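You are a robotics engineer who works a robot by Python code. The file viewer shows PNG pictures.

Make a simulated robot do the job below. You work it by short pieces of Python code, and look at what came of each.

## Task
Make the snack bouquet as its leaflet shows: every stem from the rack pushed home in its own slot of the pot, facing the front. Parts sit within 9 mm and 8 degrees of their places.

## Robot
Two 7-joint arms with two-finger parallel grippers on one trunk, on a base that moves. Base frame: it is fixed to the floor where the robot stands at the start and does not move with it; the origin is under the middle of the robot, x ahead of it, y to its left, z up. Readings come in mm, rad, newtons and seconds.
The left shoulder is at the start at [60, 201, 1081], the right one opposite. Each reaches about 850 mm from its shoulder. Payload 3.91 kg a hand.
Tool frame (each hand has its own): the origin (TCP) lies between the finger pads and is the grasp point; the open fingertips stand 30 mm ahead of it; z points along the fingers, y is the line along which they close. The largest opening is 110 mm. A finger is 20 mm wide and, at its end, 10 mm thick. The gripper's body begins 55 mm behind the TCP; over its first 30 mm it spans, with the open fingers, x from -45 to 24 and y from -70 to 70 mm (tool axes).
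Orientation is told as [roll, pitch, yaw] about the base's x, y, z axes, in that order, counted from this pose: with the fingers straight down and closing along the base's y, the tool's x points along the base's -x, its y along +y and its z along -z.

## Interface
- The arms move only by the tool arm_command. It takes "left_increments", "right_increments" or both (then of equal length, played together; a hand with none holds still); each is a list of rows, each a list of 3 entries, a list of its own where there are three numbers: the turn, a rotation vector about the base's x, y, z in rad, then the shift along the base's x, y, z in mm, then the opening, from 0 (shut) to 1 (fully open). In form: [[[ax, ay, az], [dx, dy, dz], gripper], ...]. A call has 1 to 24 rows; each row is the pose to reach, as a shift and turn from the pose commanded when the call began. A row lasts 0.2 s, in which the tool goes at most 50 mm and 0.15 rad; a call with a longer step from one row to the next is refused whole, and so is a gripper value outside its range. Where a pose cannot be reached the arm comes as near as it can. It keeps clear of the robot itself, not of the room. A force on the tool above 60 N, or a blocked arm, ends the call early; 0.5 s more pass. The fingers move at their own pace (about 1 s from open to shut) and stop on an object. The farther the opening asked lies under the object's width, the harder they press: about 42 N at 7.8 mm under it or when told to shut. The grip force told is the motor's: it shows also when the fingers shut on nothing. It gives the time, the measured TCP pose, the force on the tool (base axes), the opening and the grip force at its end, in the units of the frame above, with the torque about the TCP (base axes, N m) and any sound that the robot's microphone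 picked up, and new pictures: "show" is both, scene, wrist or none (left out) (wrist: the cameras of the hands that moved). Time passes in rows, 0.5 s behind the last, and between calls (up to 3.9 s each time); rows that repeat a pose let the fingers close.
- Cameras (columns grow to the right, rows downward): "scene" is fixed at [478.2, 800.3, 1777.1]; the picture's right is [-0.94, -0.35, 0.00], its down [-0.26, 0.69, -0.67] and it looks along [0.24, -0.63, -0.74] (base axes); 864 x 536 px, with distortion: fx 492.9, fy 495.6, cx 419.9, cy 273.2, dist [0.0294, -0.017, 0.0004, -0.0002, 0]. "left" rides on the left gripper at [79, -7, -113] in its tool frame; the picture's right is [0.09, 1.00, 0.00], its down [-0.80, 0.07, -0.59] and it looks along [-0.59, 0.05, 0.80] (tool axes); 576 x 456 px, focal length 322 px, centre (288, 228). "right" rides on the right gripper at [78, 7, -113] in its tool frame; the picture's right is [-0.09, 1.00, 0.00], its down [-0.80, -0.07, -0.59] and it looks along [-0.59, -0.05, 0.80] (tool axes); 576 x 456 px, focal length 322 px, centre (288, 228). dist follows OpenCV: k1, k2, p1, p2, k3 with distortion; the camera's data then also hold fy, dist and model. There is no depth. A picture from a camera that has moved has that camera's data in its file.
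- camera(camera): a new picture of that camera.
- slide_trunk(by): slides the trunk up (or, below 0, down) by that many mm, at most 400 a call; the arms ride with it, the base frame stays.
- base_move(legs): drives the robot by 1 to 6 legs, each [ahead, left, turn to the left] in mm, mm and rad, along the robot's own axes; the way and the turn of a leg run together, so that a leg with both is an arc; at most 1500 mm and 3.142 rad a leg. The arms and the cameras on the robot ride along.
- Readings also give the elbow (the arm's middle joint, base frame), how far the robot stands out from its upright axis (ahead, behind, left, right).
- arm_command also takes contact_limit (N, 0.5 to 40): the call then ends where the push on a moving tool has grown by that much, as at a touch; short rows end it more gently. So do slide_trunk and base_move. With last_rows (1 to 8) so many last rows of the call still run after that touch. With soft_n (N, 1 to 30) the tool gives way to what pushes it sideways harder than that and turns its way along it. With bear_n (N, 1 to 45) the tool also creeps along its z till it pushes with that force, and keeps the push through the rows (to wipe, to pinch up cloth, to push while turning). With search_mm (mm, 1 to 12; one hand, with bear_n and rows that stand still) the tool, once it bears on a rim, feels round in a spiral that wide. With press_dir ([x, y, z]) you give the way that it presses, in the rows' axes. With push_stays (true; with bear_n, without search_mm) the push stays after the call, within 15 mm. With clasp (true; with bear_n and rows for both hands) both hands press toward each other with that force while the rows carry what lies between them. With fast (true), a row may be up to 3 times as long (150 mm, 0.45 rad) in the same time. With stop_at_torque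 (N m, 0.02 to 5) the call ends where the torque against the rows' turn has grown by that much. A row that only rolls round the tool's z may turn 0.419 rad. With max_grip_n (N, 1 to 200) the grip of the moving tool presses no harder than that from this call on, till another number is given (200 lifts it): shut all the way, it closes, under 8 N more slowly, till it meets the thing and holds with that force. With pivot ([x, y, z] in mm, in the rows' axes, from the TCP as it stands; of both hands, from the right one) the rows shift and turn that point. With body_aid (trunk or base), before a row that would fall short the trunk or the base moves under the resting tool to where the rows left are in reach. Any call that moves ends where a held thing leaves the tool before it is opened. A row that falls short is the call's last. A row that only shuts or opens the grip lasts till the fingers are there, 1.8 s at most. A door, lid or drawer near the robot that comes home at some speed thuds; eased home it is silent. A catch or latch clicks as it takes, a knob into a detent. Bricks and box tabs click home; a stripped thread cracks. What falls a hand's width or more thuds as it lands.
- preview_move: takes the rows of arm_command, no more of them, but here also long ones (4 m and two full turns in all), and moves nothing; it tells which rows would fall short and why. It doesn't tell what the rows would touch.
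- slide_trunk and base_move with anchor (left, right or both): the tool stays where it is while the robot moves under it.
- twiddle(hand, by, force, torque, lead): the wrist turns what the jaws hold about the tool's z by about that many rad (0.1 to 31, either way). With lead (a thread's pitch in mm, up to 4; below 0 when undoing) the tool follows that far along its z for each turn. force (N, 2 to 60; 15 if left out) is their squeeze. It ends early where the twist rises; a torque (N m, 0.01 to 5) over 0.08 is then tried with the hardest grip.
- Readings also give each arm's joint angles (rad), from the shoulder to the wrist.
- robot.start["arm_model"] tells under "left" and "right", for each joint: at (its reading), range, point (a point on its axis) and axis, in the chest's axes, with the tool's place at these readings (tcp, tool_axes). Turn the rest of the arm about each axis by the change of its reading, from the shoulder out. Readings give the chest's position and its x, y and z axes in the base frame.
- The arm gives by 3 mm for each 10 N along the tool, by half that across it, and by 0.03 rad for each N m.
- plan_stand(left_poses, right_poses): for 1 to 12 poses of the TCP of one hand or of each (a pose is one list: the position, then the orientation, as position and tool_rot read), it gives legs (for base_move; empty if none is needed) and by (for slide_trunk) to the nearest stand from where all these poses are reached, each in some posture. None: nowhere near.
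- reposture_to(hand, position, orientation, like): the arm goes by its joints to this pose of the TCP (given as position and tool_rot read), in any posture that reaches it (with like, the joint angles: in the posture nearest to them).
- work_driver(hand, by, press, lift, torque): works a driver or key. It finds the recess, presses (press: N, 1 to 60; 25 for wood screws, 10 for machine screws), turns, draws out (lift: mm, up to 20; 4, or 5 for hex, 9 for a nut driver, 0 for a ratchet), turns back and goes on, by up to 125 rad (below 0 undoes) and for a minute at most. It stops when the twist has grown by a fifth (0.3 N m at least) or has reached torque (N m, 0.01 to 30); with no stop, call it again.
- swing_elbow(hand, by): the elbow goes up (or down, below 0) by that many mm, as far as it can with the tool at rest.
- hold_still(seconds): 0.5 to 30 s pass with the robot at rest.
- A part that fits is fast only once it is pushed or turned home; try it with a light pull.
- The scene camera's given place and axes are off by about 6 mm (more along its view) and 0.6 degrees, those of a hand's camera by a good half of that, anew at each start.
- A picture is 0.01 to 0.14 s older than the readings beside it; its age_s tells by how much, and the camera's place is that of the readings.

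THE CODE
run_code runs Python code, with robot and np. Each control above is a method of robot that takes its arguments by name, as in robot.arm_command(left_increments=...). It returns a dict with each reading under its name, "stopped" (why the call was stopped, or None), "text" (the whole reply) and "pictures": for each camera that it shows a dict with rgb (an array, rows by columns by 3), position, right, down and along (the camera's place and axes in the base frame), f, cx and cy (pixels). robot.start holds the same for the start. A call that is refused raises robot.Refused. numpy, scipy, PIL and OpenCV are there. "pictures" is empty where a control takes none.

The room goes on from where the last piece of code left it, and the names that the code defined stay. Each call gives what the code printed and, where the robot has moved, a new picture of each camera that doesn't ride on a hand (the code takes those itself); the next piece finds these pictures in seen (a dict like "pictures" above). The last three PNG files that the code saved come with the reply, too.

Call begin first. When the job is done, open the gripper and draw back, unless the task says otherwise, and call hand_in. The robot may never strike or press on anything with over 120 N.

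Request:
begin()

```text
The code runs in /workdir/runs/start0.
clock: 0.0
left_position: [363.8, 322.9, 1192.2]
left_tool_rot: [0.001, 0.001, -0.001]
left_force: [0.1, 0.1, 0.2]
left_ft_torque: [-0.01, 0.01, -0.01]
left_width: 110.1
left_finger_force: 0.1
left_joint angles: [0.026, -0.03, 0.009, 1.599, -0.349, 1.566, -0.017]
left_elbow: [52.5, 315.2, 1398.7]
right_position: [441.6, -53.6, 1174.1]
right_tool_rot: [0.0, -0.001, 0.001]
right_force: [0.0, 0.9, -0.7]
right_ft_torque: [-0.01, -0.02, -0.02]
right_width: 110.1
right_finger_force: 0.1
right_joint angles: [-1.021, 0.531, -0.71, 1.365, 0.01, 1.485, 0.36]
right_elbow: [148.9, -163.9, 1402.0]
trunk travel left (down, up): [-525.0, 65.0]
robot x, y, heading: [-2.4, 0.3, -0.002]
stands out: [490.0, 287.0, 393.0, 296.0]
chest position: [1.5, 0.8, 1080.3]
chest axes: [[1.0, 0.0, -0.0013], [0.0, 1.0, -0.0007], [0.0013, 0.0007, 1.0]]
at 0 s; pictures: scene
```

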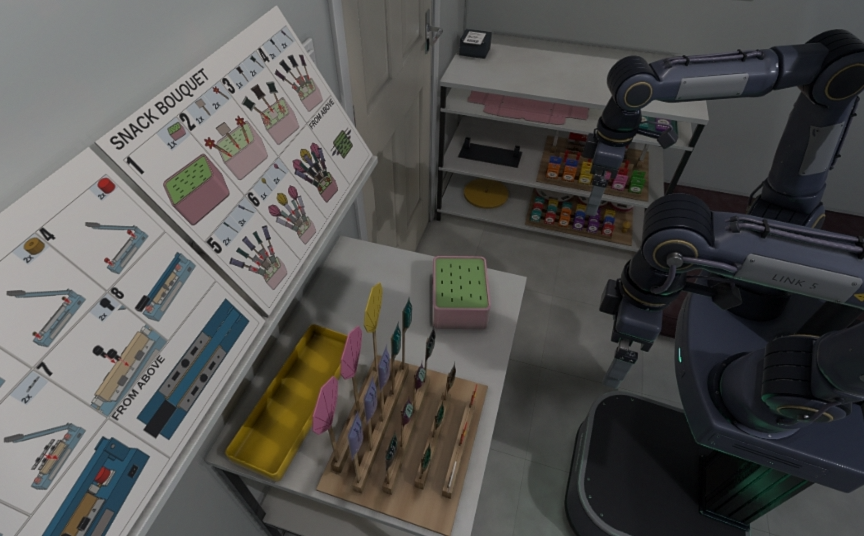

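```python
from PIL import Image
import json
print({k:v for k,v in robot.start.items() if k not in ('pictures','text')})
def save(p,name,s=1,box=None):
    im=Image.fromarray(p['rgb'])
    if box: im=im.crop(box)
    if s!=1: im=im.resize((int(im.width*s),int(im.height*s)),Image.LANCZOS)
    im.save(name)
r=robot.camera(camera='scene'); sc=r['pictures']['scene']
print({k:v for k,v in sc.items() if k!='rgb'})
save(sc,'a.png',4,(90,0,390,320))
r=robot.camera(camera='left'); save(r['pictures']['left'],'l.png')
r=robot.camera(camera='right'); save(r['pictures']['right'],'r.png')
```

```text
{'stopped': None, 'clock': 0.0, 'left_position': [363.8, 322.9, 1192.2], 'left_tool_rot': [0.001, 0.001, -0.001], 'left_force': [0.1, 0.1, 0.2], 'left_ft_torque': [-0.01, 0.01, -0.01], 'left_width': 110.1, 'left_finger_force': 0.1, 'left_joint angles': [0.026, -0.03, 0.009, 1.599, -0.349, 1.566, -0.017], 'left_elbow': [52.5, 315.2, 1398.7], 'right_position': [441.6, -53.6, 1174.1], 'right_tool_rot': [0.0, -0.001, 0.001], 'right_force': [0.0, 0.9, -0.7], 'right_ft_torque': [-0.01, -0.02, -0.02], 'right_width': 110.1, 'right_finger_force': 0.1, 'right_joint angles': [-1.021, 0.531, -0.71, 1.365, 0.01, 1.485, 0.36], 'right_elbow': [148.9, -163.9, 1402.0], 'trunk travel left (down, up)': [-525.0, 65.0], 'robot x, y, heading': [-2.4, 0.3, -0.002], 'stands out': [490.0, 287.0, 393.0, 296.0], 'chest position': [1.5, 0.8, 1080.3], 'chest axes': [[1.0, 0.0, -0.0013], [0.0, 1.0, -0.0007], [0.0013, 0.0007, 1.0]], 'arm_model': {'left': {'at': [0.02705, -0.02932, 0.00925, 1.59837, -0.34959, 1.56608, -0.01728], 'range': [[-2.25147, 2.25147], [-1.46608, 2.05949], [-2.56563, 2.56563], [0.03491, 2.6529], [-2.86234, 2.86234], [-2.00713, 2.00713], [-3.00197, 3.00197]], 'point': [[58.8, 145.5, -150.8], [58.6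, 200.6, 0.4], [55.5, 235.2, 95.7], [48.2, 316.0, 318.0], [148.1, 317.7, 317.7], [360.2, 321.4, 317.0], [360.3, 321.4, 247.0]], 'axis': [[-0.0013, 0.3422, 0.9396], [-0.0265, 0.9393, -0.3421], [0.0306, -0.3413, -0.9395], [-0.0173, 0.9396, -0.3419], [-0.9999, -0.0173, 0.0031], [-0.0173, 0.9999, 0.0007], [-0.0017, -0.0007, 1.0]], 'slides': [False, False, False, False, False, False, False], 'tcp': [360.5, 321.5, 112.0], 'tool_axes': [[-1.0, 0.0, -0.0017], [0.0, 1.0, 0.0007], [0.0017, 0.0007, -1.0]]}, 'right': {'at': [-1.02119, 0.5311, -0.71122, 1.36502, 0.01012, 1.4858, 0.35954], 'range': [[-2.25147, 2.25147], [-1.46608, 2.05949], [-2.56563, 2.56563], [0.03491, 2.6529], [-2.86234, 2.86234], [-2.00713, 2.00713], [-3.00197, 3.00197]], 'point': [[58.8, -146.9, -151.0], [58.6, -202.2, 0.2], [85.2, -191.1, 97.3], [147.5, -165.3, 324.1], [240.7, -130.3, 315.9], [438.6, -56.0, 298.2], [438.8, -56.0, 228.2]], 'axis': [[0.0013, 0.3436, -0.9391], [-0.853, 0.4905, 0.1783], [0.2632, 0.1093, 0.9585], [-0.3521, 0.9359, -0.01], [0.933, 0.3501, -0.083], [-0.3513, 0.9363, 0.0], [0.0019, 0.0007, -1.0]], 'slides': [False, False, False, False, False, False, False], 'tcp': [439.0, -55.9, 93.2], 'tool_axes': [[-1.0, 0.0005, -0.0019], [0.0005, 1.0, 0.0007], [0.0019, 0.0007, -1.0]]}}}
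{'position': array([ 478.2,  800.3, 1777.1]), 'right': array([-0.9351, -0.3544,  0.    ]), 'down': array([-0.263 ,  0.694 , -0.6702]), 'along': array([ 0.2375, -0.6267, -0.7422]), 'f': 492.9, 'cx': 419.9, 'cy': 273.2, 'fy': 495.6, 'dist': array([ 0.0294, -0.017 ,  0.0004, -0.0002,  0.    ]), 'model': 'radial', 'age_s': 0.105}
at 0 s; pictures: a.png, l.png, r.png
```

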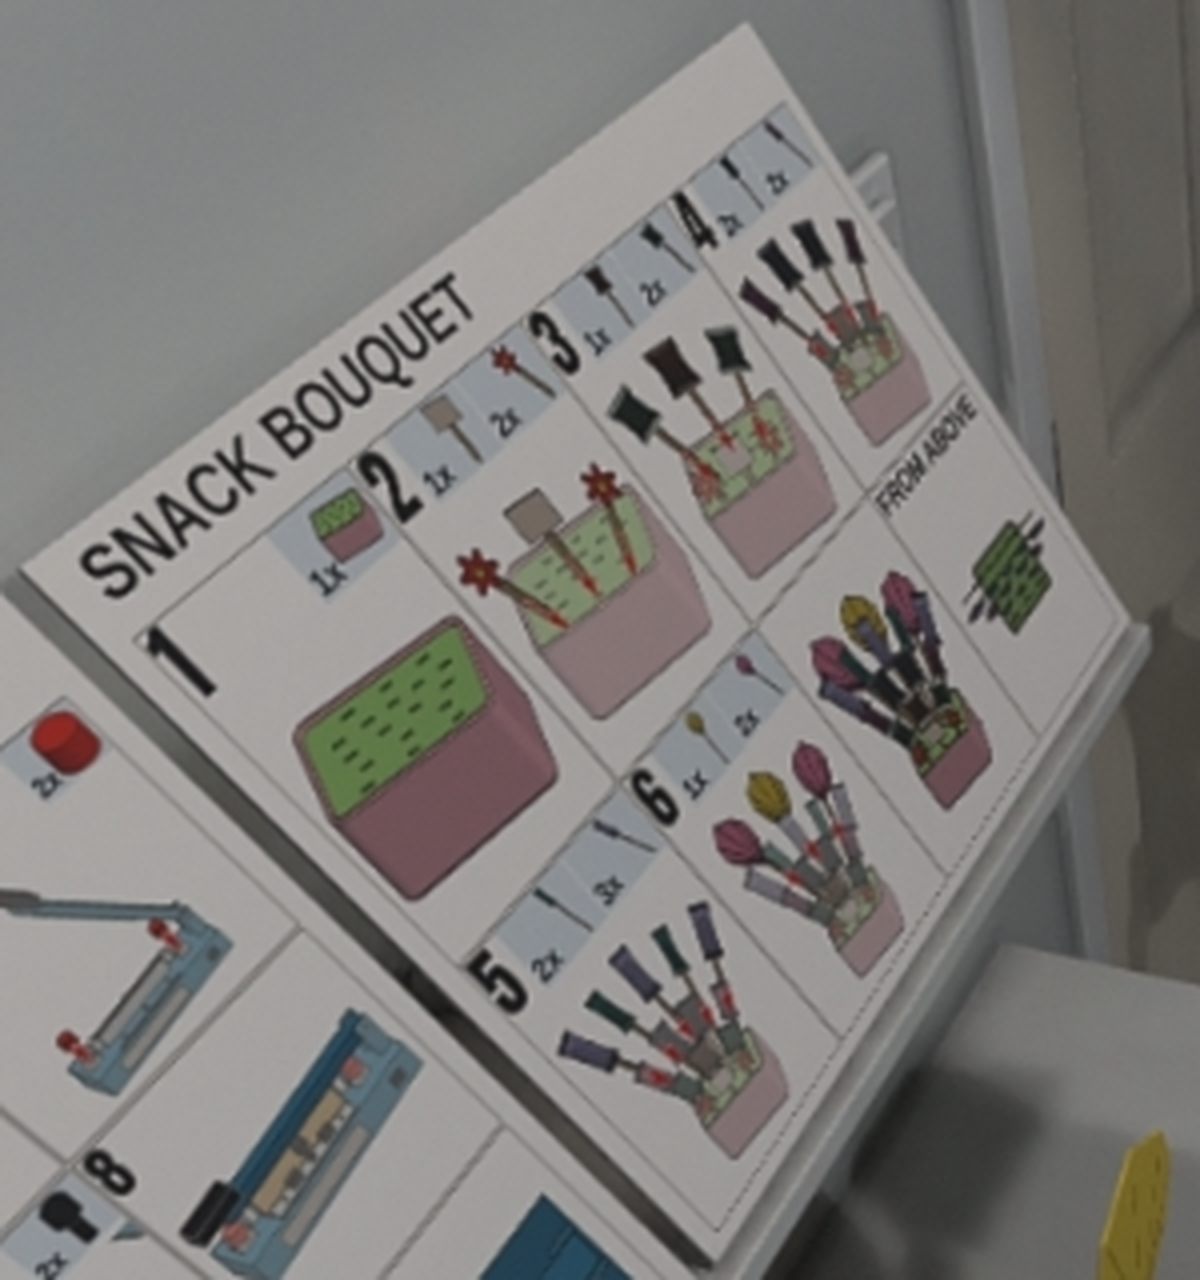

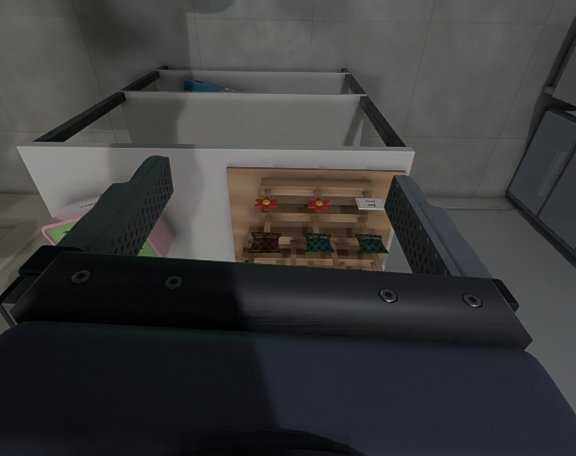

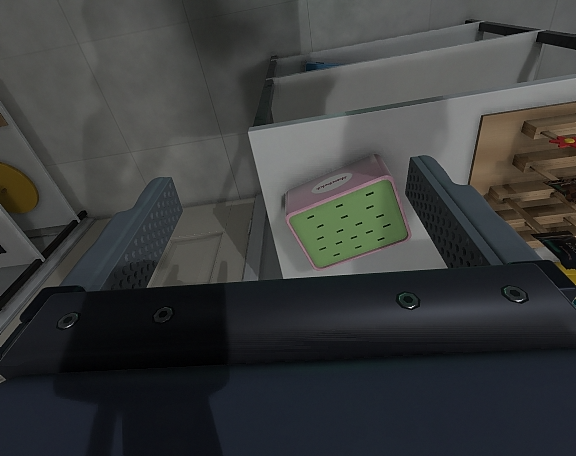

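```python
import cv2
from scipy.spatial.transform import Rotation as Rot
np.set_printoptions(precision=3,suppress=True,linewidth=160)
def ray(p,u,v):
    K=np.array([[p['f'],0,p['cx']],[0,p.get('fy',p['f']),p['cy']],[0,0,1.]])
    d=np.array(p.get('dist',np.zeros(5)),float)
    x,y=cv2.undistortPoints(np.array([[[u,v]]],float),K,d)[0,0]
    w=np.array(p['right'])*x+np.array(p['down'])*y+np.array(p['along'])
    return np.array(p['position'],float),w/np.linalg.norm(w)
def proj(p,X):
    X=np.atleast_2d(np.array(X,float))-p['position']
    c=np.stack([X@p['right'],X@p['down'],X@p['along']],1)
    K=np.array([[p['f'],0,p['cx']],[0,p.get('fy',p['f']),p['cy']],[0,0,1.]])
    d=np.array(p.get('dist',np.zeros(5)),float)
    return cv2.projectPoints(c,np.zeros(3),np.zeros(3),K,d)[0][:,0]
def onz(p,u,v,z):
    o,w=ray(p,u,v); return o+w*(z-o[2])/w[2]
def tri(obs):
    A=np.zeros((3,3));b=np.zeros(3);rs=[]
    for p,u,v in obs:
        o,w=ray(p,u,v);M=np.eye(3)-np.outer(w,w);A+=M;b+=M@o;rs.append((o,M))
    X=np.linalg.solve(A,b)
    return X,[round(float(np.linalg.norm(M@(X-o))),1) for o,M in rs]
L0=robot.camera(camera='left')['pictures']['left'];R0=robot.camera(camera='right')['pictures']['right']
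for p in (L0,R0): print({k:v for k,v in p.items() if k!='rgb'})
print('corner',tri([(sc,527,277),(R0,249,128),(L0,17,147)]))
save(sc,'a.png',4,(290,230,540,536))
save(R0,'r.png',5,(240,120,440,290))
save(L0,'l.png',5,(210,130,430,290))
```

```text
{'position': array([ 283.8,  316.1, 1304.1]), 'right': array([-0.087,  0.996, -0.001]), 'down': array([0.801, 0.071, 0.594]), 'along': array([ 0.592,  0.051, -0.804]), 'f': 321.7, 'cx': 288.0, 'cy': 228.0, 'age_s': 0.093}
{'position': array([ 363.2,  -48.7, 1285.9]), 'right': array([0.088, 0.996, 0.   ]), 'down': array([ 0.801, -0.071,  0.595]), 'along': array([ 0.593, -0.052, -0.804]), 'f': 321.7, 'cx': 288.0, 'cy': 228.0, 'age_s': 0.1}
corner (array([ 527.385, -119.828,  793.408]), [6.3, 4.1, 5.9])
at 0 s; pictures: a.png, r.png, l.png
```

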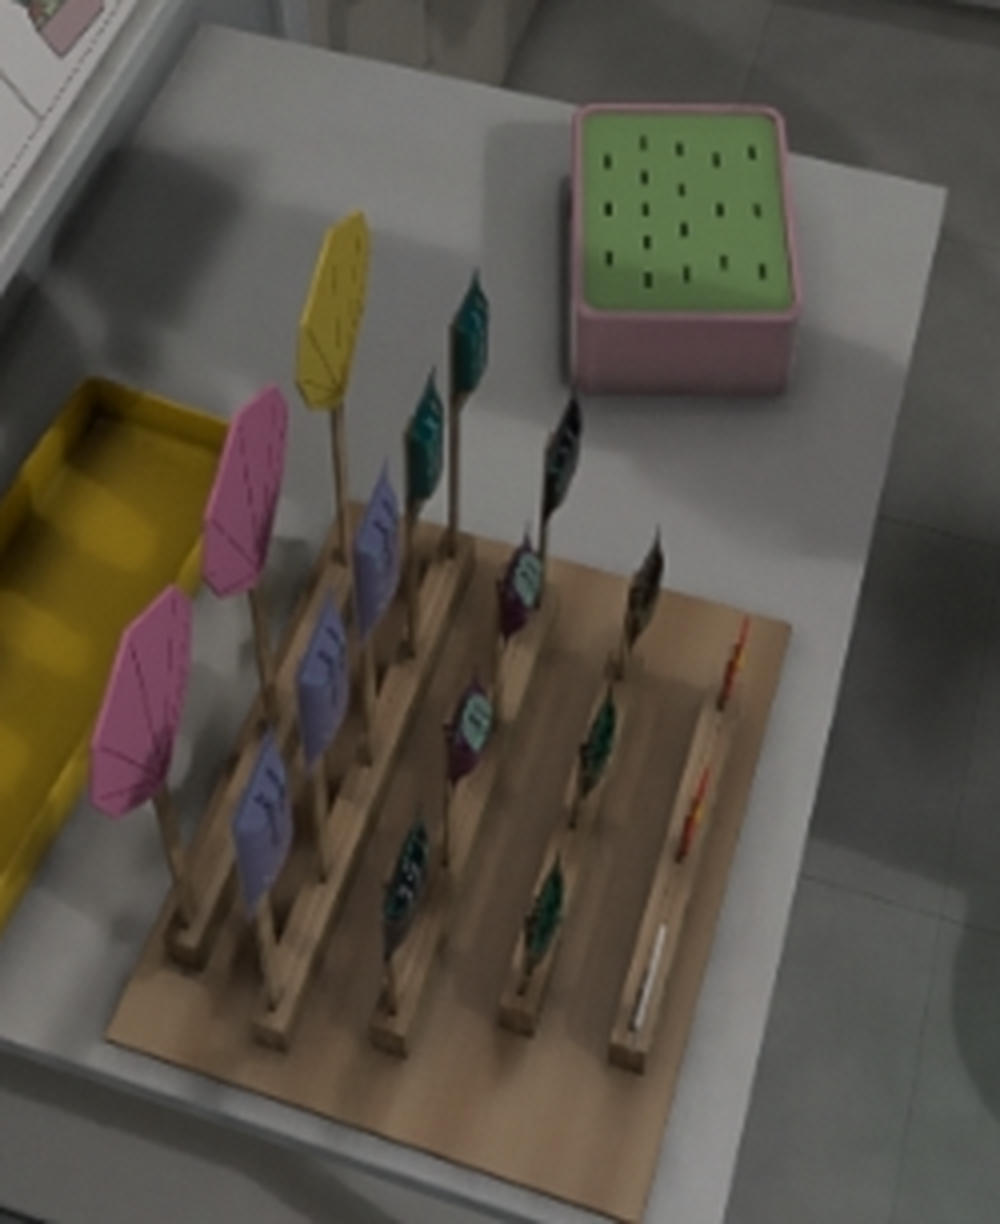

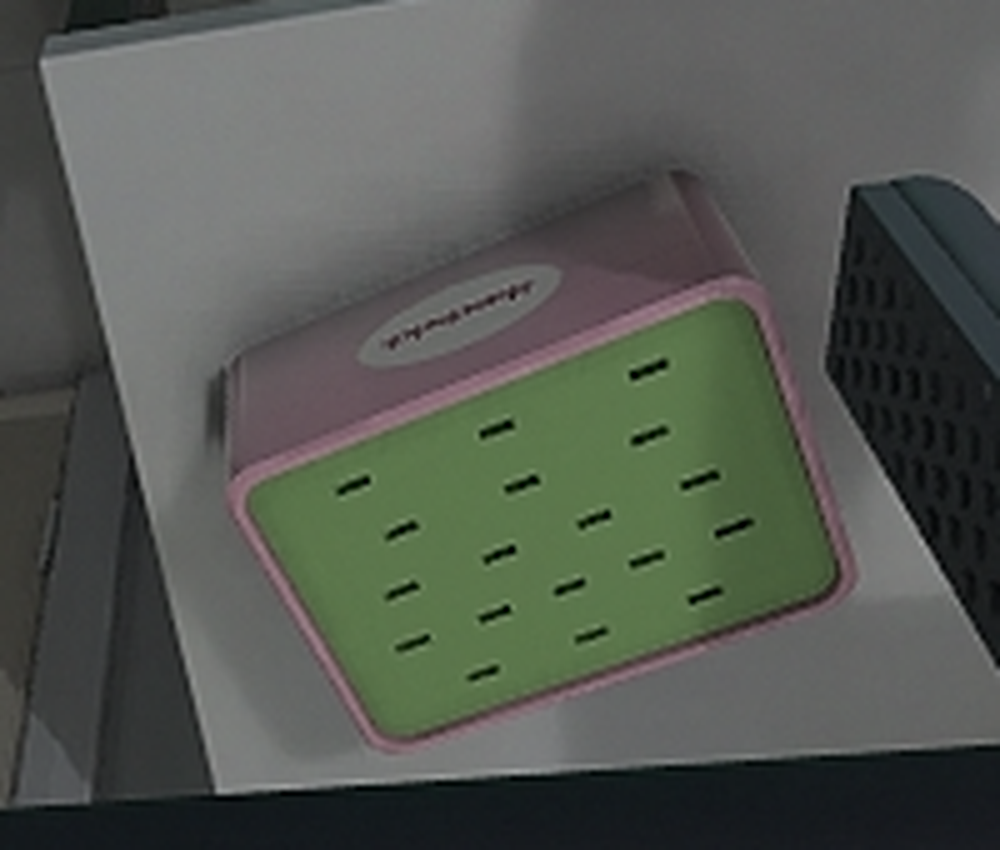

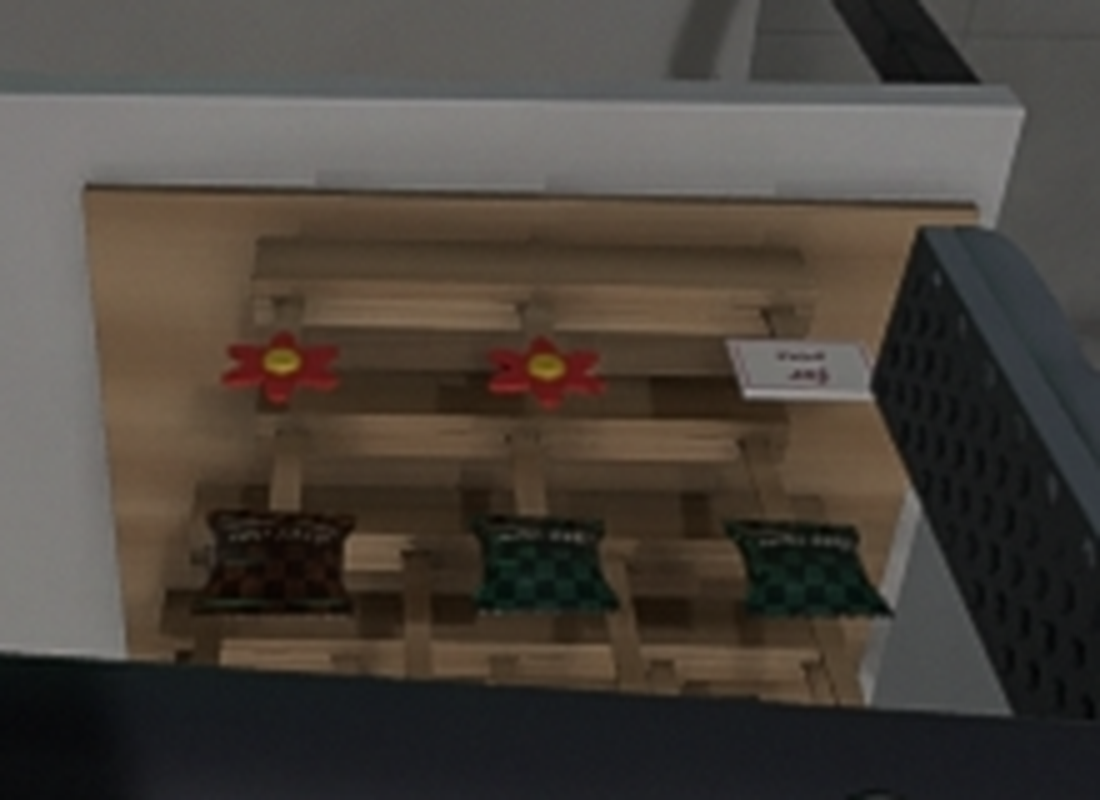

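```python
RB=np.diag([-1.,1,-1])
def rpy2R(r): return Rot.from_euler('xyz',r).as_matrix()@RB
def R2rpy(R): return Rot.from_matrix(R@RB.T).as_euler('xyz')
S={'last':robot.start}
def upd(r):
    S['last']=r; return r
def pose(h,r=None):
    r=r or S['last']; return np.array(r[h+'_position'],float),rpy2R(r[h+'_tool_rot'])
G={'left':1.,'right':1.}
def rows_to(h,P,R,g=None,v=40,w=0.12,start=None):
    p0,R0_=start or pose(h)
    d=np.array(P,float)-p0; rv=Rot.from_matrix(R@R0_.T).as_rotvec()
    n=int(max(1,np.ceil(np.linalg.norm(d)/v),np.ceil(np.linalg.norm(rv)/w)))
    g=G[h] if g is None else g
    return [[(rv*k/n).tolist(),(d*k/n).tolist(),float(g)] for k in range(1,n+1)]
def brief(h,r=None):
    r=r or S['last']
    print(h,'p',r[h+'_position'],'rot',r[h+'_tool_rot'],'F',r[h+'_force'],'T',r[h+'_ft_torque'],'w',r[h+'_width'],'gf',r[h+'_finger_force'],'stop',r['stopped'],'t',r.get('clock'))
def move(h,P,R=None,g=None,v=40,w=0.12,quiet=False,**kw):
    if R is None: R=pose(h)[1]
    if np.shape(R)==(3,): R=rpy2R(R)
    if g is not None: G[h]=g
    while True:
        rows=rows_to(h,P,R,None,v,w)
        r=upd(robot.arm_command(**{h+'_increments':rows[:24]},**kw))
        if len(rows)<=24 or r['stopped']: break
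    if not quiet or r['stopped']: brief(h)
    return r
def prev(h,P,R):
    if np.shape(R)==(3,): R=rpy2R(R)
    rows=rows_to(h,P,R,None,100,0.3)
    print(robot.preview_move(**{h+'_increments':rows})['text'])
def cam(h): return robot.camera(camera=h)['pictures'][h]
def up(p,name,s=2,box=None):
    im=Image.fromarray(p['rgb'])
    if box: im=im.crop(box)
    im=im.resize((int(im.width*s),int(im.height*s)),Image.LANCZOS).rotate(180); im.save(name)
prev('right',[560,0,1300],[0,-1.0,0])
r=move('right',[560,0,1300],[0,-1.0,0])
print(r['text'])
R1=cam('right'); up(R1,'r.png',2)
```

```text
every row is in reach
right p [559.3, -2.8, 1300.1] rot [0.002, -0.996, -0.002] F [-0.7, -0.9, 0.9] T [0.01, -0.02, -0.01] w 110.1 gf 0.1 stop None t 3.0
clock: 3.0
left_position: [363.7, 322.9, 1192.5]
left_tool_rot: [-0.001, 0.001, -0.001]
left_force: [0.2, 0.7, 0.5]
left_ft_torque: [0.0, 0.0, -0.01]
left_width: 110.1
left_finger_force: 0.0
left_joint angles: [0.026, -0.028, 0.009, 1.597, -0.349, 1.567, -0.017]
left_elbow: [52.5, 315.2, 1398.7]
right_position: [559.3, -2.8, 1300.1]
right_tool_rot: [0.002, -0.996, -0.002]
right_force: [-0.7, -0.9, 0.9]
right_ft_torque: [0.01, -0.02, -0.01]
right_width: 110.1
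right_finger_force: 0.1
right_joint angles: [-1.325, 0.557, -0.916, 1.365, -0.464, 0.714, 0.716]
right_elbow: [102.8, -137.3, 1409.6]
right joints allow a turn about the tool's z of: [3.142, -4.014]
trunk travel left (down, up): [-525.0, 65.0]
robot x, y, heading: [-2.4, 0.3, -0.002]
stands out: [590.0, 287.0, 393.0, 287.0]
chest position: [1.4, 1.0, 1080.3]
chest axes: [[1.0, 0.0, -0.0012], [0.0, 1.0, -0.0009], [0.0012, 0.0009, 1.0]]
at 3 s; pictures: scene, r.png
```

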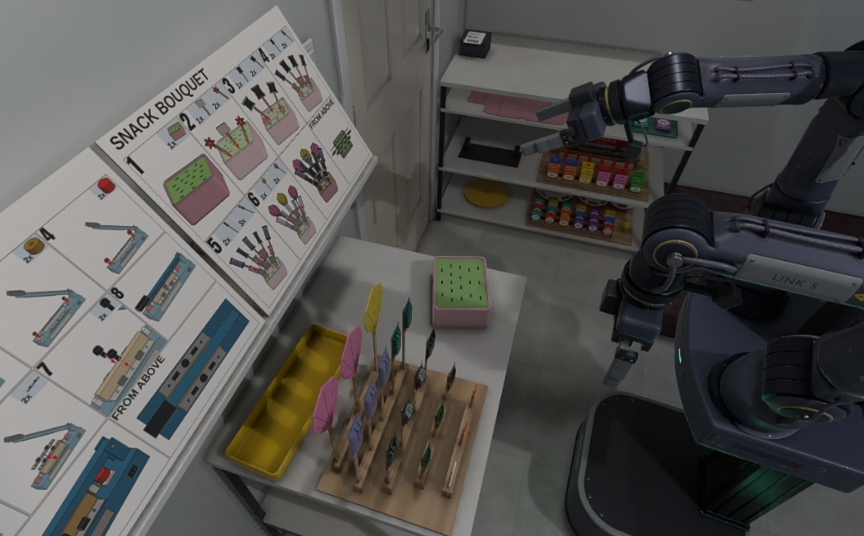

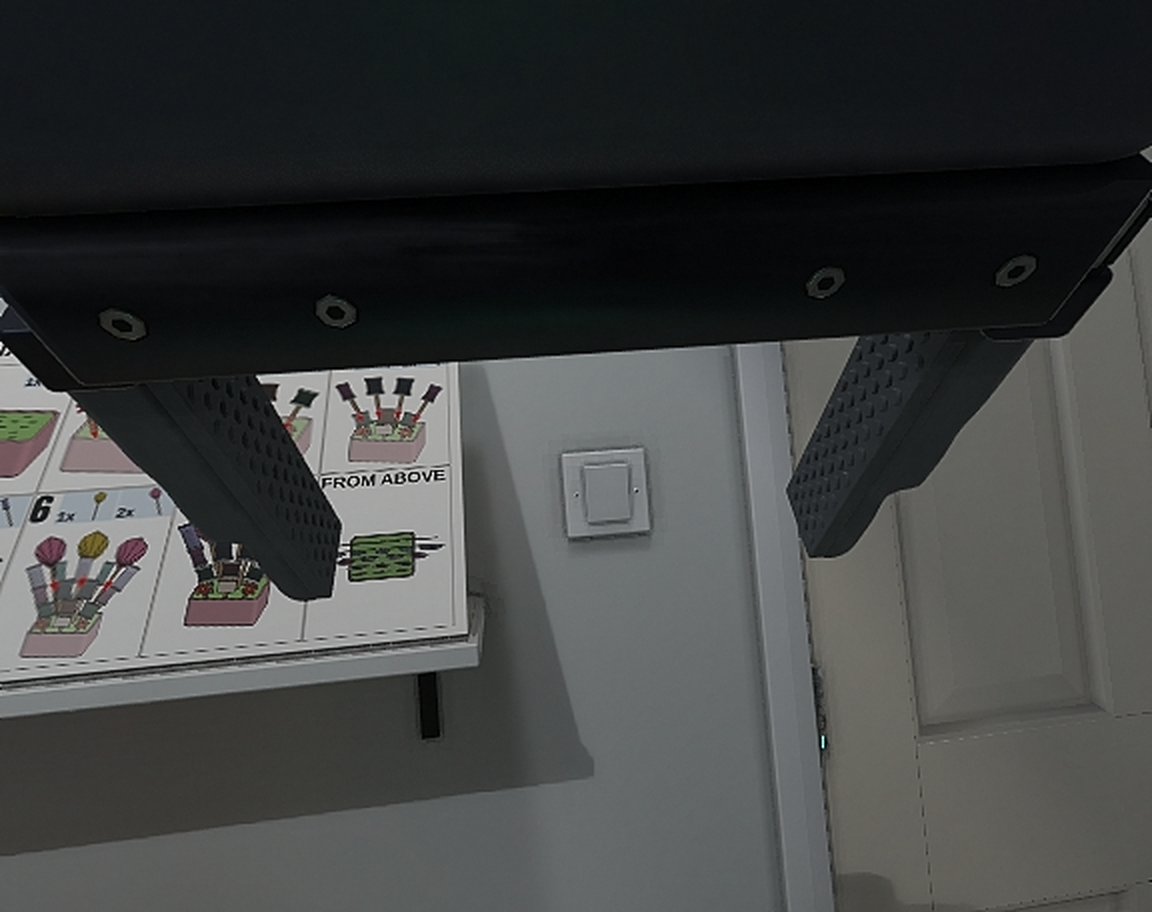

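```python
def un(u,v,s=2,box=(0,0,576,456)):
    return (box[2]-u/s-0.5, box[3]-v/s-0.5)
X,e=tri([(sc,373,155),(R1,*un(467,632))]);print(X,e)
for nm,uv in dict(TL=(96,142),TR=(277,6),BL=(268,315)).items():
    o,w=ray(sc,*uv)
    print(nm,[ (o+w*t).round() for t in (500,600,700,800,900)])
```

```text
[ 857.002   61.756 1209.833] [0.1, 0.1]
TL [array([ 853.,  564., 1545.]), array([ 927.,  516., 1499.]), array([1002.,  469., 1452.]), array([1077.,  422., 1406.]), array([1152.,  374., 1360.])]
TR [array([ 755.,  417., 1613.]), array([ 810.,  341., 1580.]), array([ 865.,  264., 1548.]), array([ 921.,  188., 1515.]), array([ 976.,  111., 1482.])]
BL [array([ 718.,  581., 1397.]), array([ 766.,  538., 1321.]), array([ 813.,  494., 1244.]), array([ 861.,  450., 1168.]), array([ 909.,  406., 1092.])]
at 3 s; pictures: none, as the robot has not moved
```

```python
move('right',[450,-150,1250],[0,-0.3,0])
prev('left',[700,330,1490],[0,-1.15,0])
r=move('left',[700,330,1490],[0,-1.15,0])
L1=cam('left'); up(L1,'l.png',3,(0,0,576,270))
r=move('left',[700,170,1490],[0,-1.15,0])
L2=cam('left'); up(L2,'l2.png',3,(0,0,576,270))
```

```text
right p [450.5, -149.0, 1251.0] rot [0.002, -0.303, 0.005] F [0.2, -0.2, 0.6] T [-0.01, 0.01, 0.03] w 110.1 gf 0.0 stop None t 4.7
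left hand would fall short: row 5 (row 5: joint 4 at its end (1 is at the shoulder); short by 58.0 mm and 0.14 rad; the last pose is in reach with the trunk moved by 50.0 mm; with body_aid the robot looks for a place from which the rows are in reach)
left p [655.9, 328.8, 1448.6] rot [-0.003, -0.995, 0.004] F [0.7, 0.4, -0.6] T [-0.01, -0.01, 0.0] w 110.1 gf 0.2 stop None t 7.6
left p [673.7, 253.9, 1465.8] rot [0.004, -1.077, -0.001] F [-0.2, -0.3, -0.7] T [0.02, -0.03, 0.02] w 110.1 gf 0.2 stop None t 8.7
at 9 s; pictures: scene, l.png, l2.png
```

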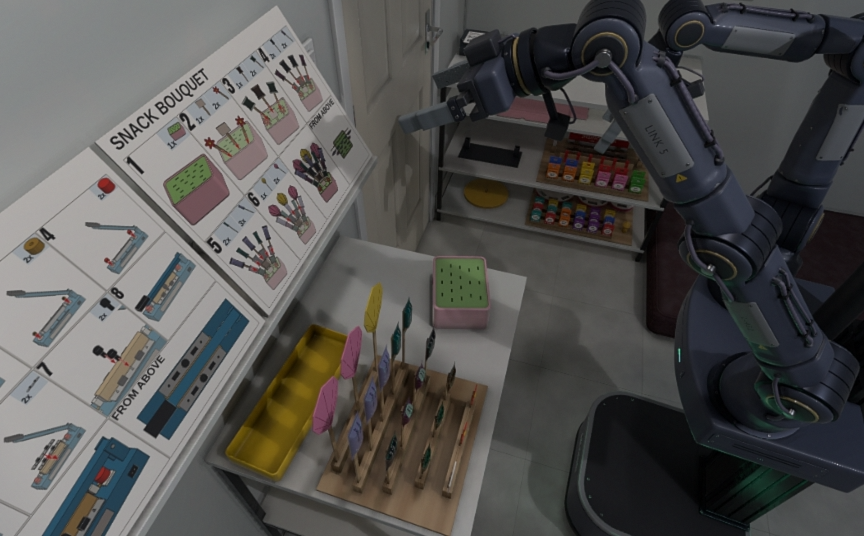

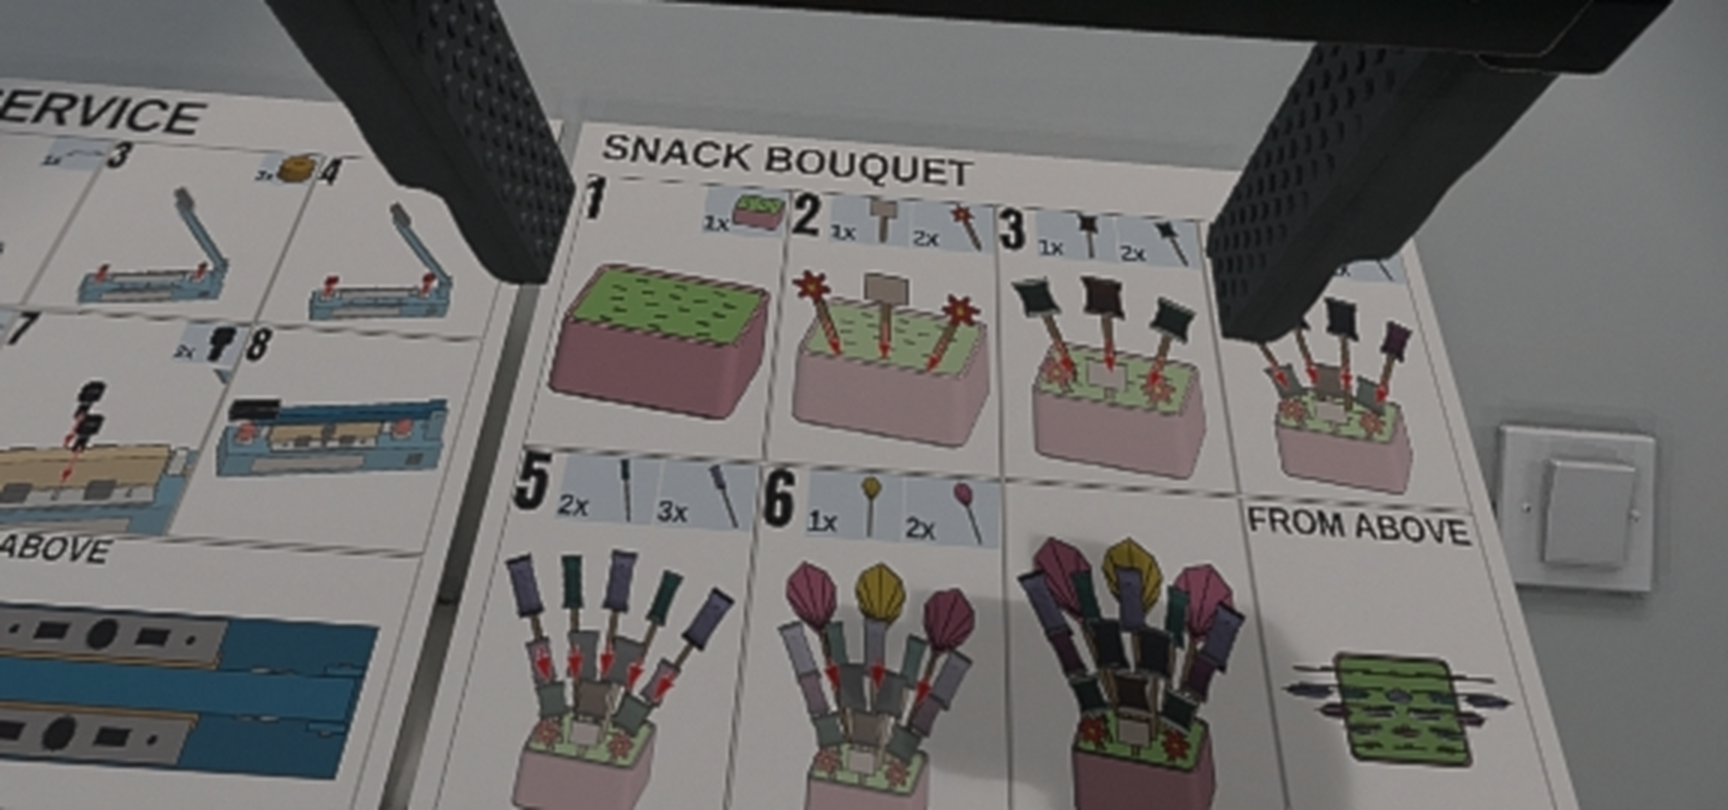

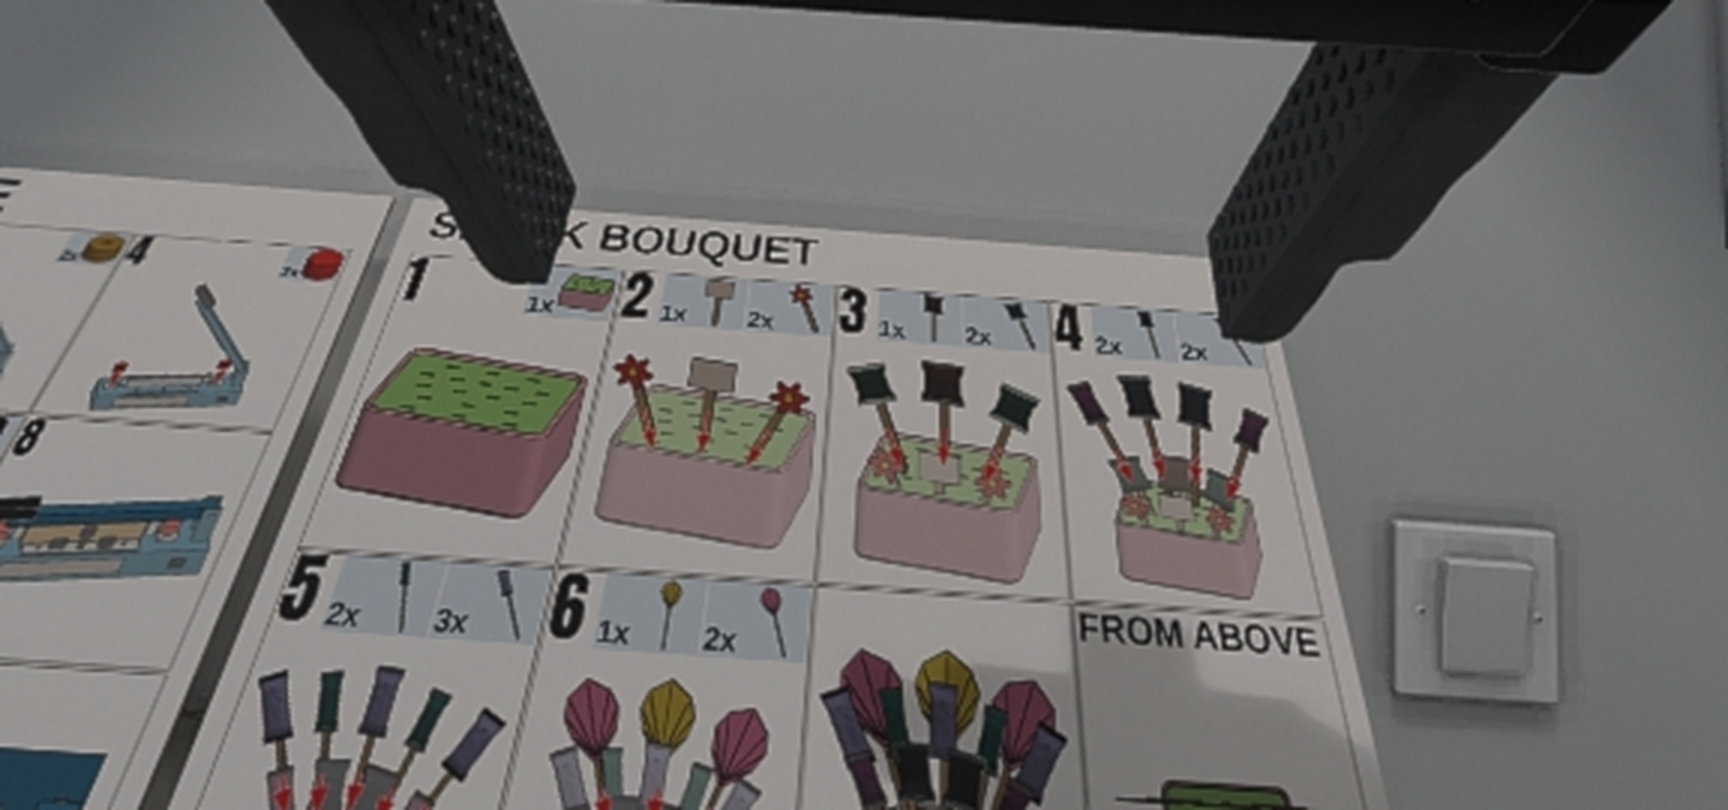

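```python
r=move('left',[770,330,1370],[0,-0.9,0])
L3=cam('left'); up(L3,'l.png',3,(0,0,576,270))
r=move('left',[770,170,1350],[0,-0.9,0])
L4=cam('left'); up(L4,'l2.png',3,(0,0,576,270))
```

```text
left p [678.2, 258.6, 1460.0] rot [-0.001, -1.069, 0.004] F [0.5, 0.1, -0.7] T [-0.01, 0.03, -0.04] w 110.1 gf 0.1 stop None t 9.5
left p [705.9, 229.8, 1420.3] rot [0.006, -1.017, -0.004] F [0.5, -1.0, -0.6] T [-0.01, 0.03, 0.0] w 110.1 gf 0.0 stop None t 10.5
at 11 s; pictures: scene, l.png, l2.png
```

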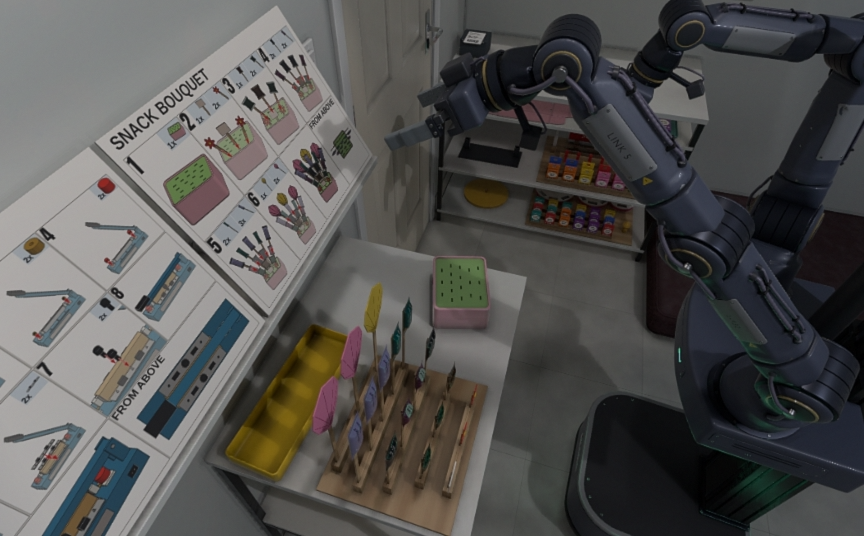

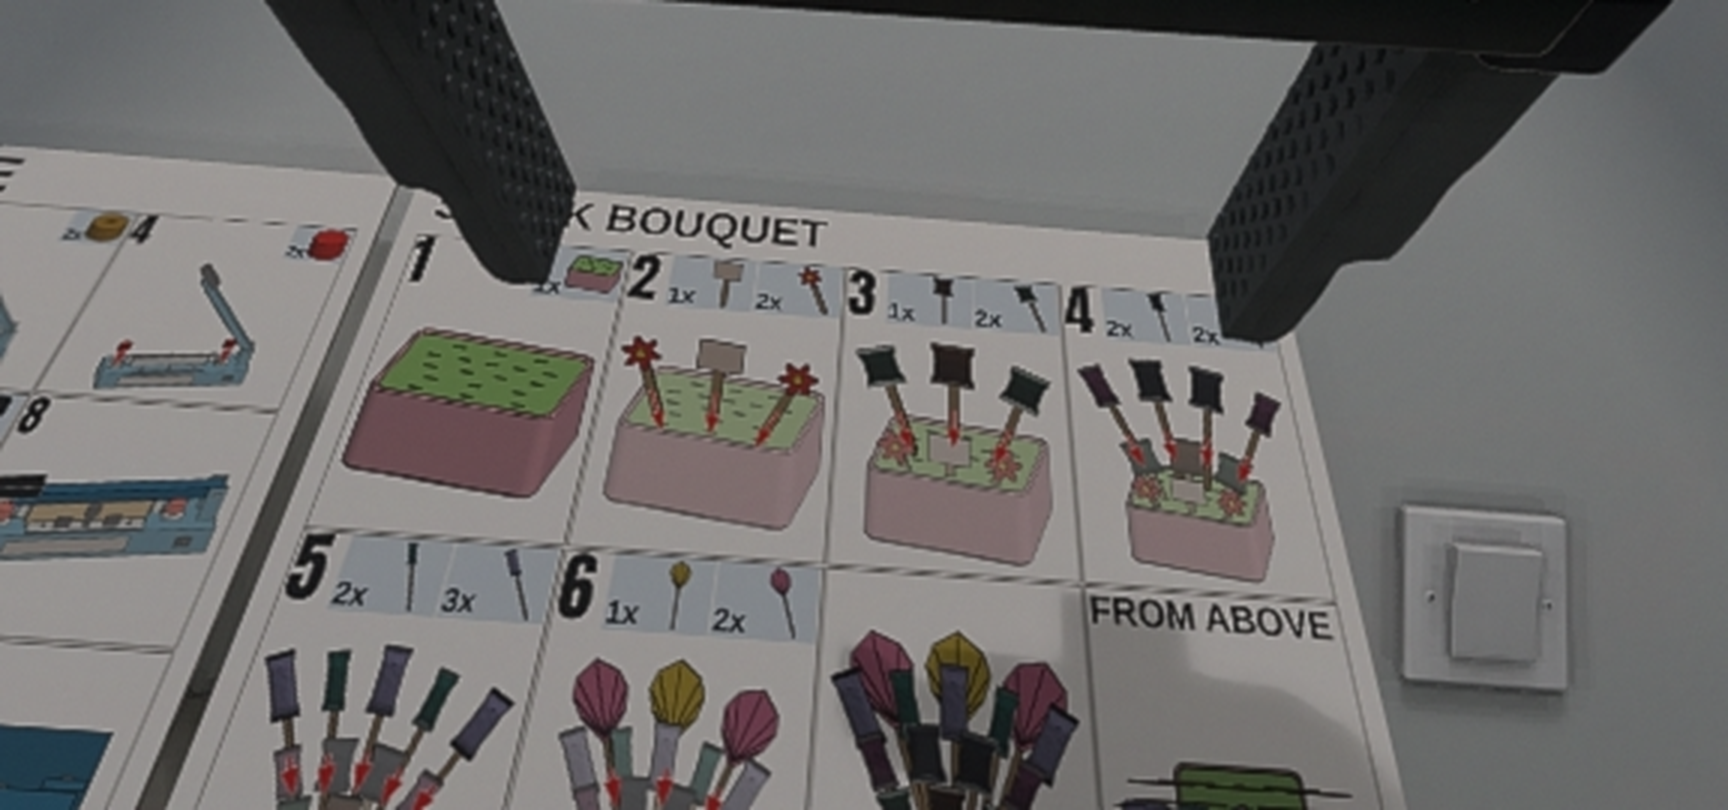

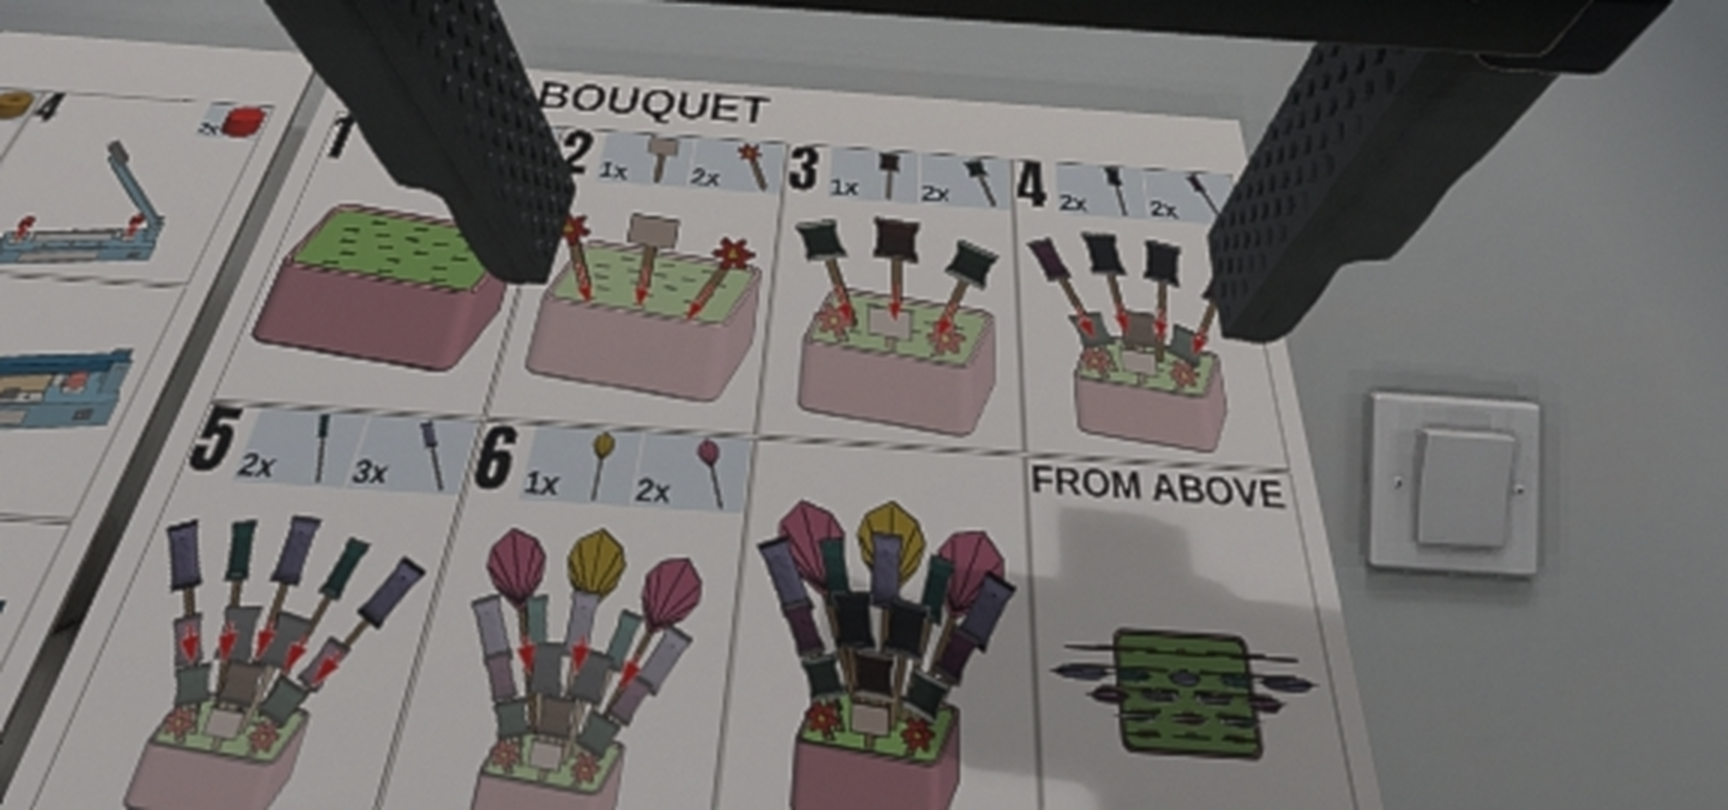

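```python
r=move('left',[450,300,1280],[0,-0.3,0])
r=move('left',[230,330,1150],[0,0,0])
r=move('right',[230,-330,1150],[0,0,0])
print(r['text'])
for z in (0,100,200,300): print(z,onz(sc,567,495,z),onz(sc,590,410,z))
print(onz(L0,412,147,793),onz(L0,17,147,793))
print(tri([(L0,161,67),(R0,273,57)]),tri([(L0,346,69),(R0,470,20)]))
```

```text
left p [449.9, 298.3, 1281.3] rot [-0.009, -0.301, 0.0] F [1.1, -0.1, 0.7] T [0.0, 0.01, -0.02] w 110.1 gf 0.0 stop None t 13.4
left p [228.7, 327.4, 1149.6] rot [0.006, -0.001, 0.0] F [-0.3, 0.6, -0.4] T [-0.02, -0.04, -0.03] w 110.1 gf 0.1 stop None t 15.4
right p [231.0, -328.4, 1147.5] rot [0.002, 0.0, -0.002] F [0.7, 0.2, -0.4] T [-0.01, -0.04, -0.01] w 110.1 gf 0.1 stop None t 18.2
clock: 18.2
left_position: [228.2, 329.1, 1150.0]
left_tool_rot: [0.008, -0.001, 0.0]
left_force: [-0.4, -0.1, 0.4]
left_ft_torque: [-0.01, -0.01, 0.0]
left_width: 110.1
left_finger_force: 0.0
left_joint angles: [-0.063, -0.442, -0.12, 2.026, -0.41, 1.536, -0.037]
left_elbow: [-84.0, 315.4, 1361.7]
right_position: [231.0, -328.4, 1147.5]
right_tool_rot: [0.002, 0.0, -0.002]
right_force: [0.7, 0.2, -0.4]
right_ft_torque: [-0.01, -0.04, -0.01]
right_width: 110.1
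right_finger_force: 0.1
right_joint angles: [-1.005, -0.63, -0.599, 2.025, -0.658, 1.805, 0.424]
right_elbow: [-46.8, -453.6, 1283.1]
right joints allow a turn about the tool's z of: [3.142, -3.665]
trunk travel left (down, up): [-525.0, 65.0]
robot x, y, heading: [-2.4, 0.3, -0.002]
stands out: [287.0, 287.0, 398.0, 533.0]
chest position: [-0.5, 0.1, 1080.8]
chest axes: [[1.0, -0.0001, -0.0002], [0.0001, 1.0, 0.0002], [0.0002, -0.0002, 1.0]]
0 [210.853  76.675   0.   ] [ 179.271 -270.067    0.   ]
100 [225.897 117.394 100.   ] [ 196.092 -209.836  100.   ]
200 [240.941 158.113 200.   ] [ 212.914 -149.605  200.   ]
300 [255.985 198.833 300.   ] [229.735 -89.374 300.   ]
[474.669 539.176 793.   ] [ 532.311 -116.523  793.   ]
(array([ 542.331, -116.026,   45.54 ]), [1.3, 1.3]) (array([494.68 , 543.88 ,  22.712]), [0.8, 0.8])
at 18 s; pictures: scene
```

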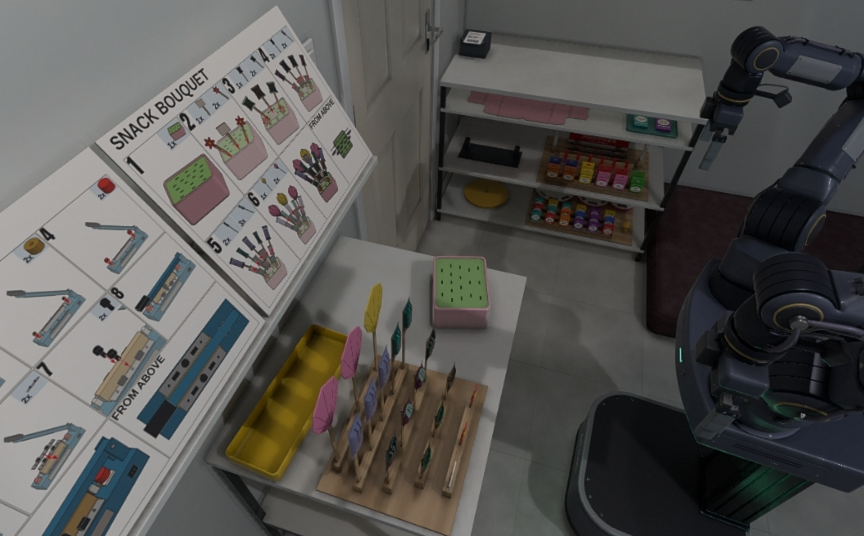

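```python
r=upd(robot.base_move(legs=[[0,0,0.089],[190,83,0]]))
print(r['text'])
r=upd(robot.slide_trunk(by=50))
print(r['text'])
```

```text
clock: 20.6
left_position: [386.2, 447.5, 1149.3]
left_tool_rot: [0.008, 0.002, 0.088]
left_force: [0.1, -0.6, -0.2]
left_ft_torque: [-0.01, -0.05, -0.02]
left_width: 110.1
left_finger_force: 0.0
left_joint angles: [-0.063, -0.438, -0.122, 2.026, -0.41, 1.536, -0.037]
left_elbow: [71.8, 410.3, 1366.9]
right_position: [445.2, -205.1, 1147.7]
right_tool_rot: [0.004, -0.001, 0.083]
right_force: [0.4, -1.4, 0.0]
right_ft_torque: [-0.02, 0.02, 0.04]
right_width: 110.1
right_finger_force: 0.0
right_joint angles: [-1.005, -0.63, -0.599, 2.025, -0.658, 1.805, 0.424]
right_elbow: [178.8, -353.6, 1277.7]
trunk travel left (down, up): [-525.0, 65.0]
robot x, y, heading: [186.5, 101.4, 0.091]
stands out: [287.0, 287.0, 398.0, 533.0]
chest position: [186.1, 101.2, 1081.2]
chest axes: [[0.9962, 0.0867, -0.0004], [-0.0867, 0.9962, 0.0001], [0.0004, -0.0001, 1.0]]
clock: 21.8
left_position: [385.9, 447.8, 1198.4]
left_tool_rot: [0.008, 0.002, 0.088]
left_force: [-0.6, 0.0, 0.0]
left_ft_torque: [0.02, -0.03, -0.01]
left_width: 110.1
left_finger_force: 0.1
left_joint angles: [-0.065, -0.436, -0.124, 2.026, -0.41, 1.534, -0.037]
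left_elbow: [76.8, 407.7, 1419.3]
right_position: [444.2, -206.5, 1196.9]
right_tool_rot: [0.004, -0.001, 0.083]
right_force: [0.3, -0.8, 0.8]
right_ft_torque: [0.02, 0.01, 0.0]
right_width: 110.1
right_finger_force: 0.0
right_joint angles: [-1.004, -0.628, -0.6, 2.025, -0.66, 1.801, 0.421]
right_elbow: [180.5, -354.0, 1330.0]
trunk travel left (down, up): [-575.0, 15.0]
robot x, y, heading: [186.4, 101.3, 0.091]
stands out: [287.0, 287.0, 398.0, 533.0]
chest position: [186.3, 101.5, 1131.9]
chest axes: [[0.9962, 0.0867, -0.0002], [-0.0867, 0.9962, 0.0003], [0.0002, -0.0003, 1.0]]
at 22 s; pictures: scene
```

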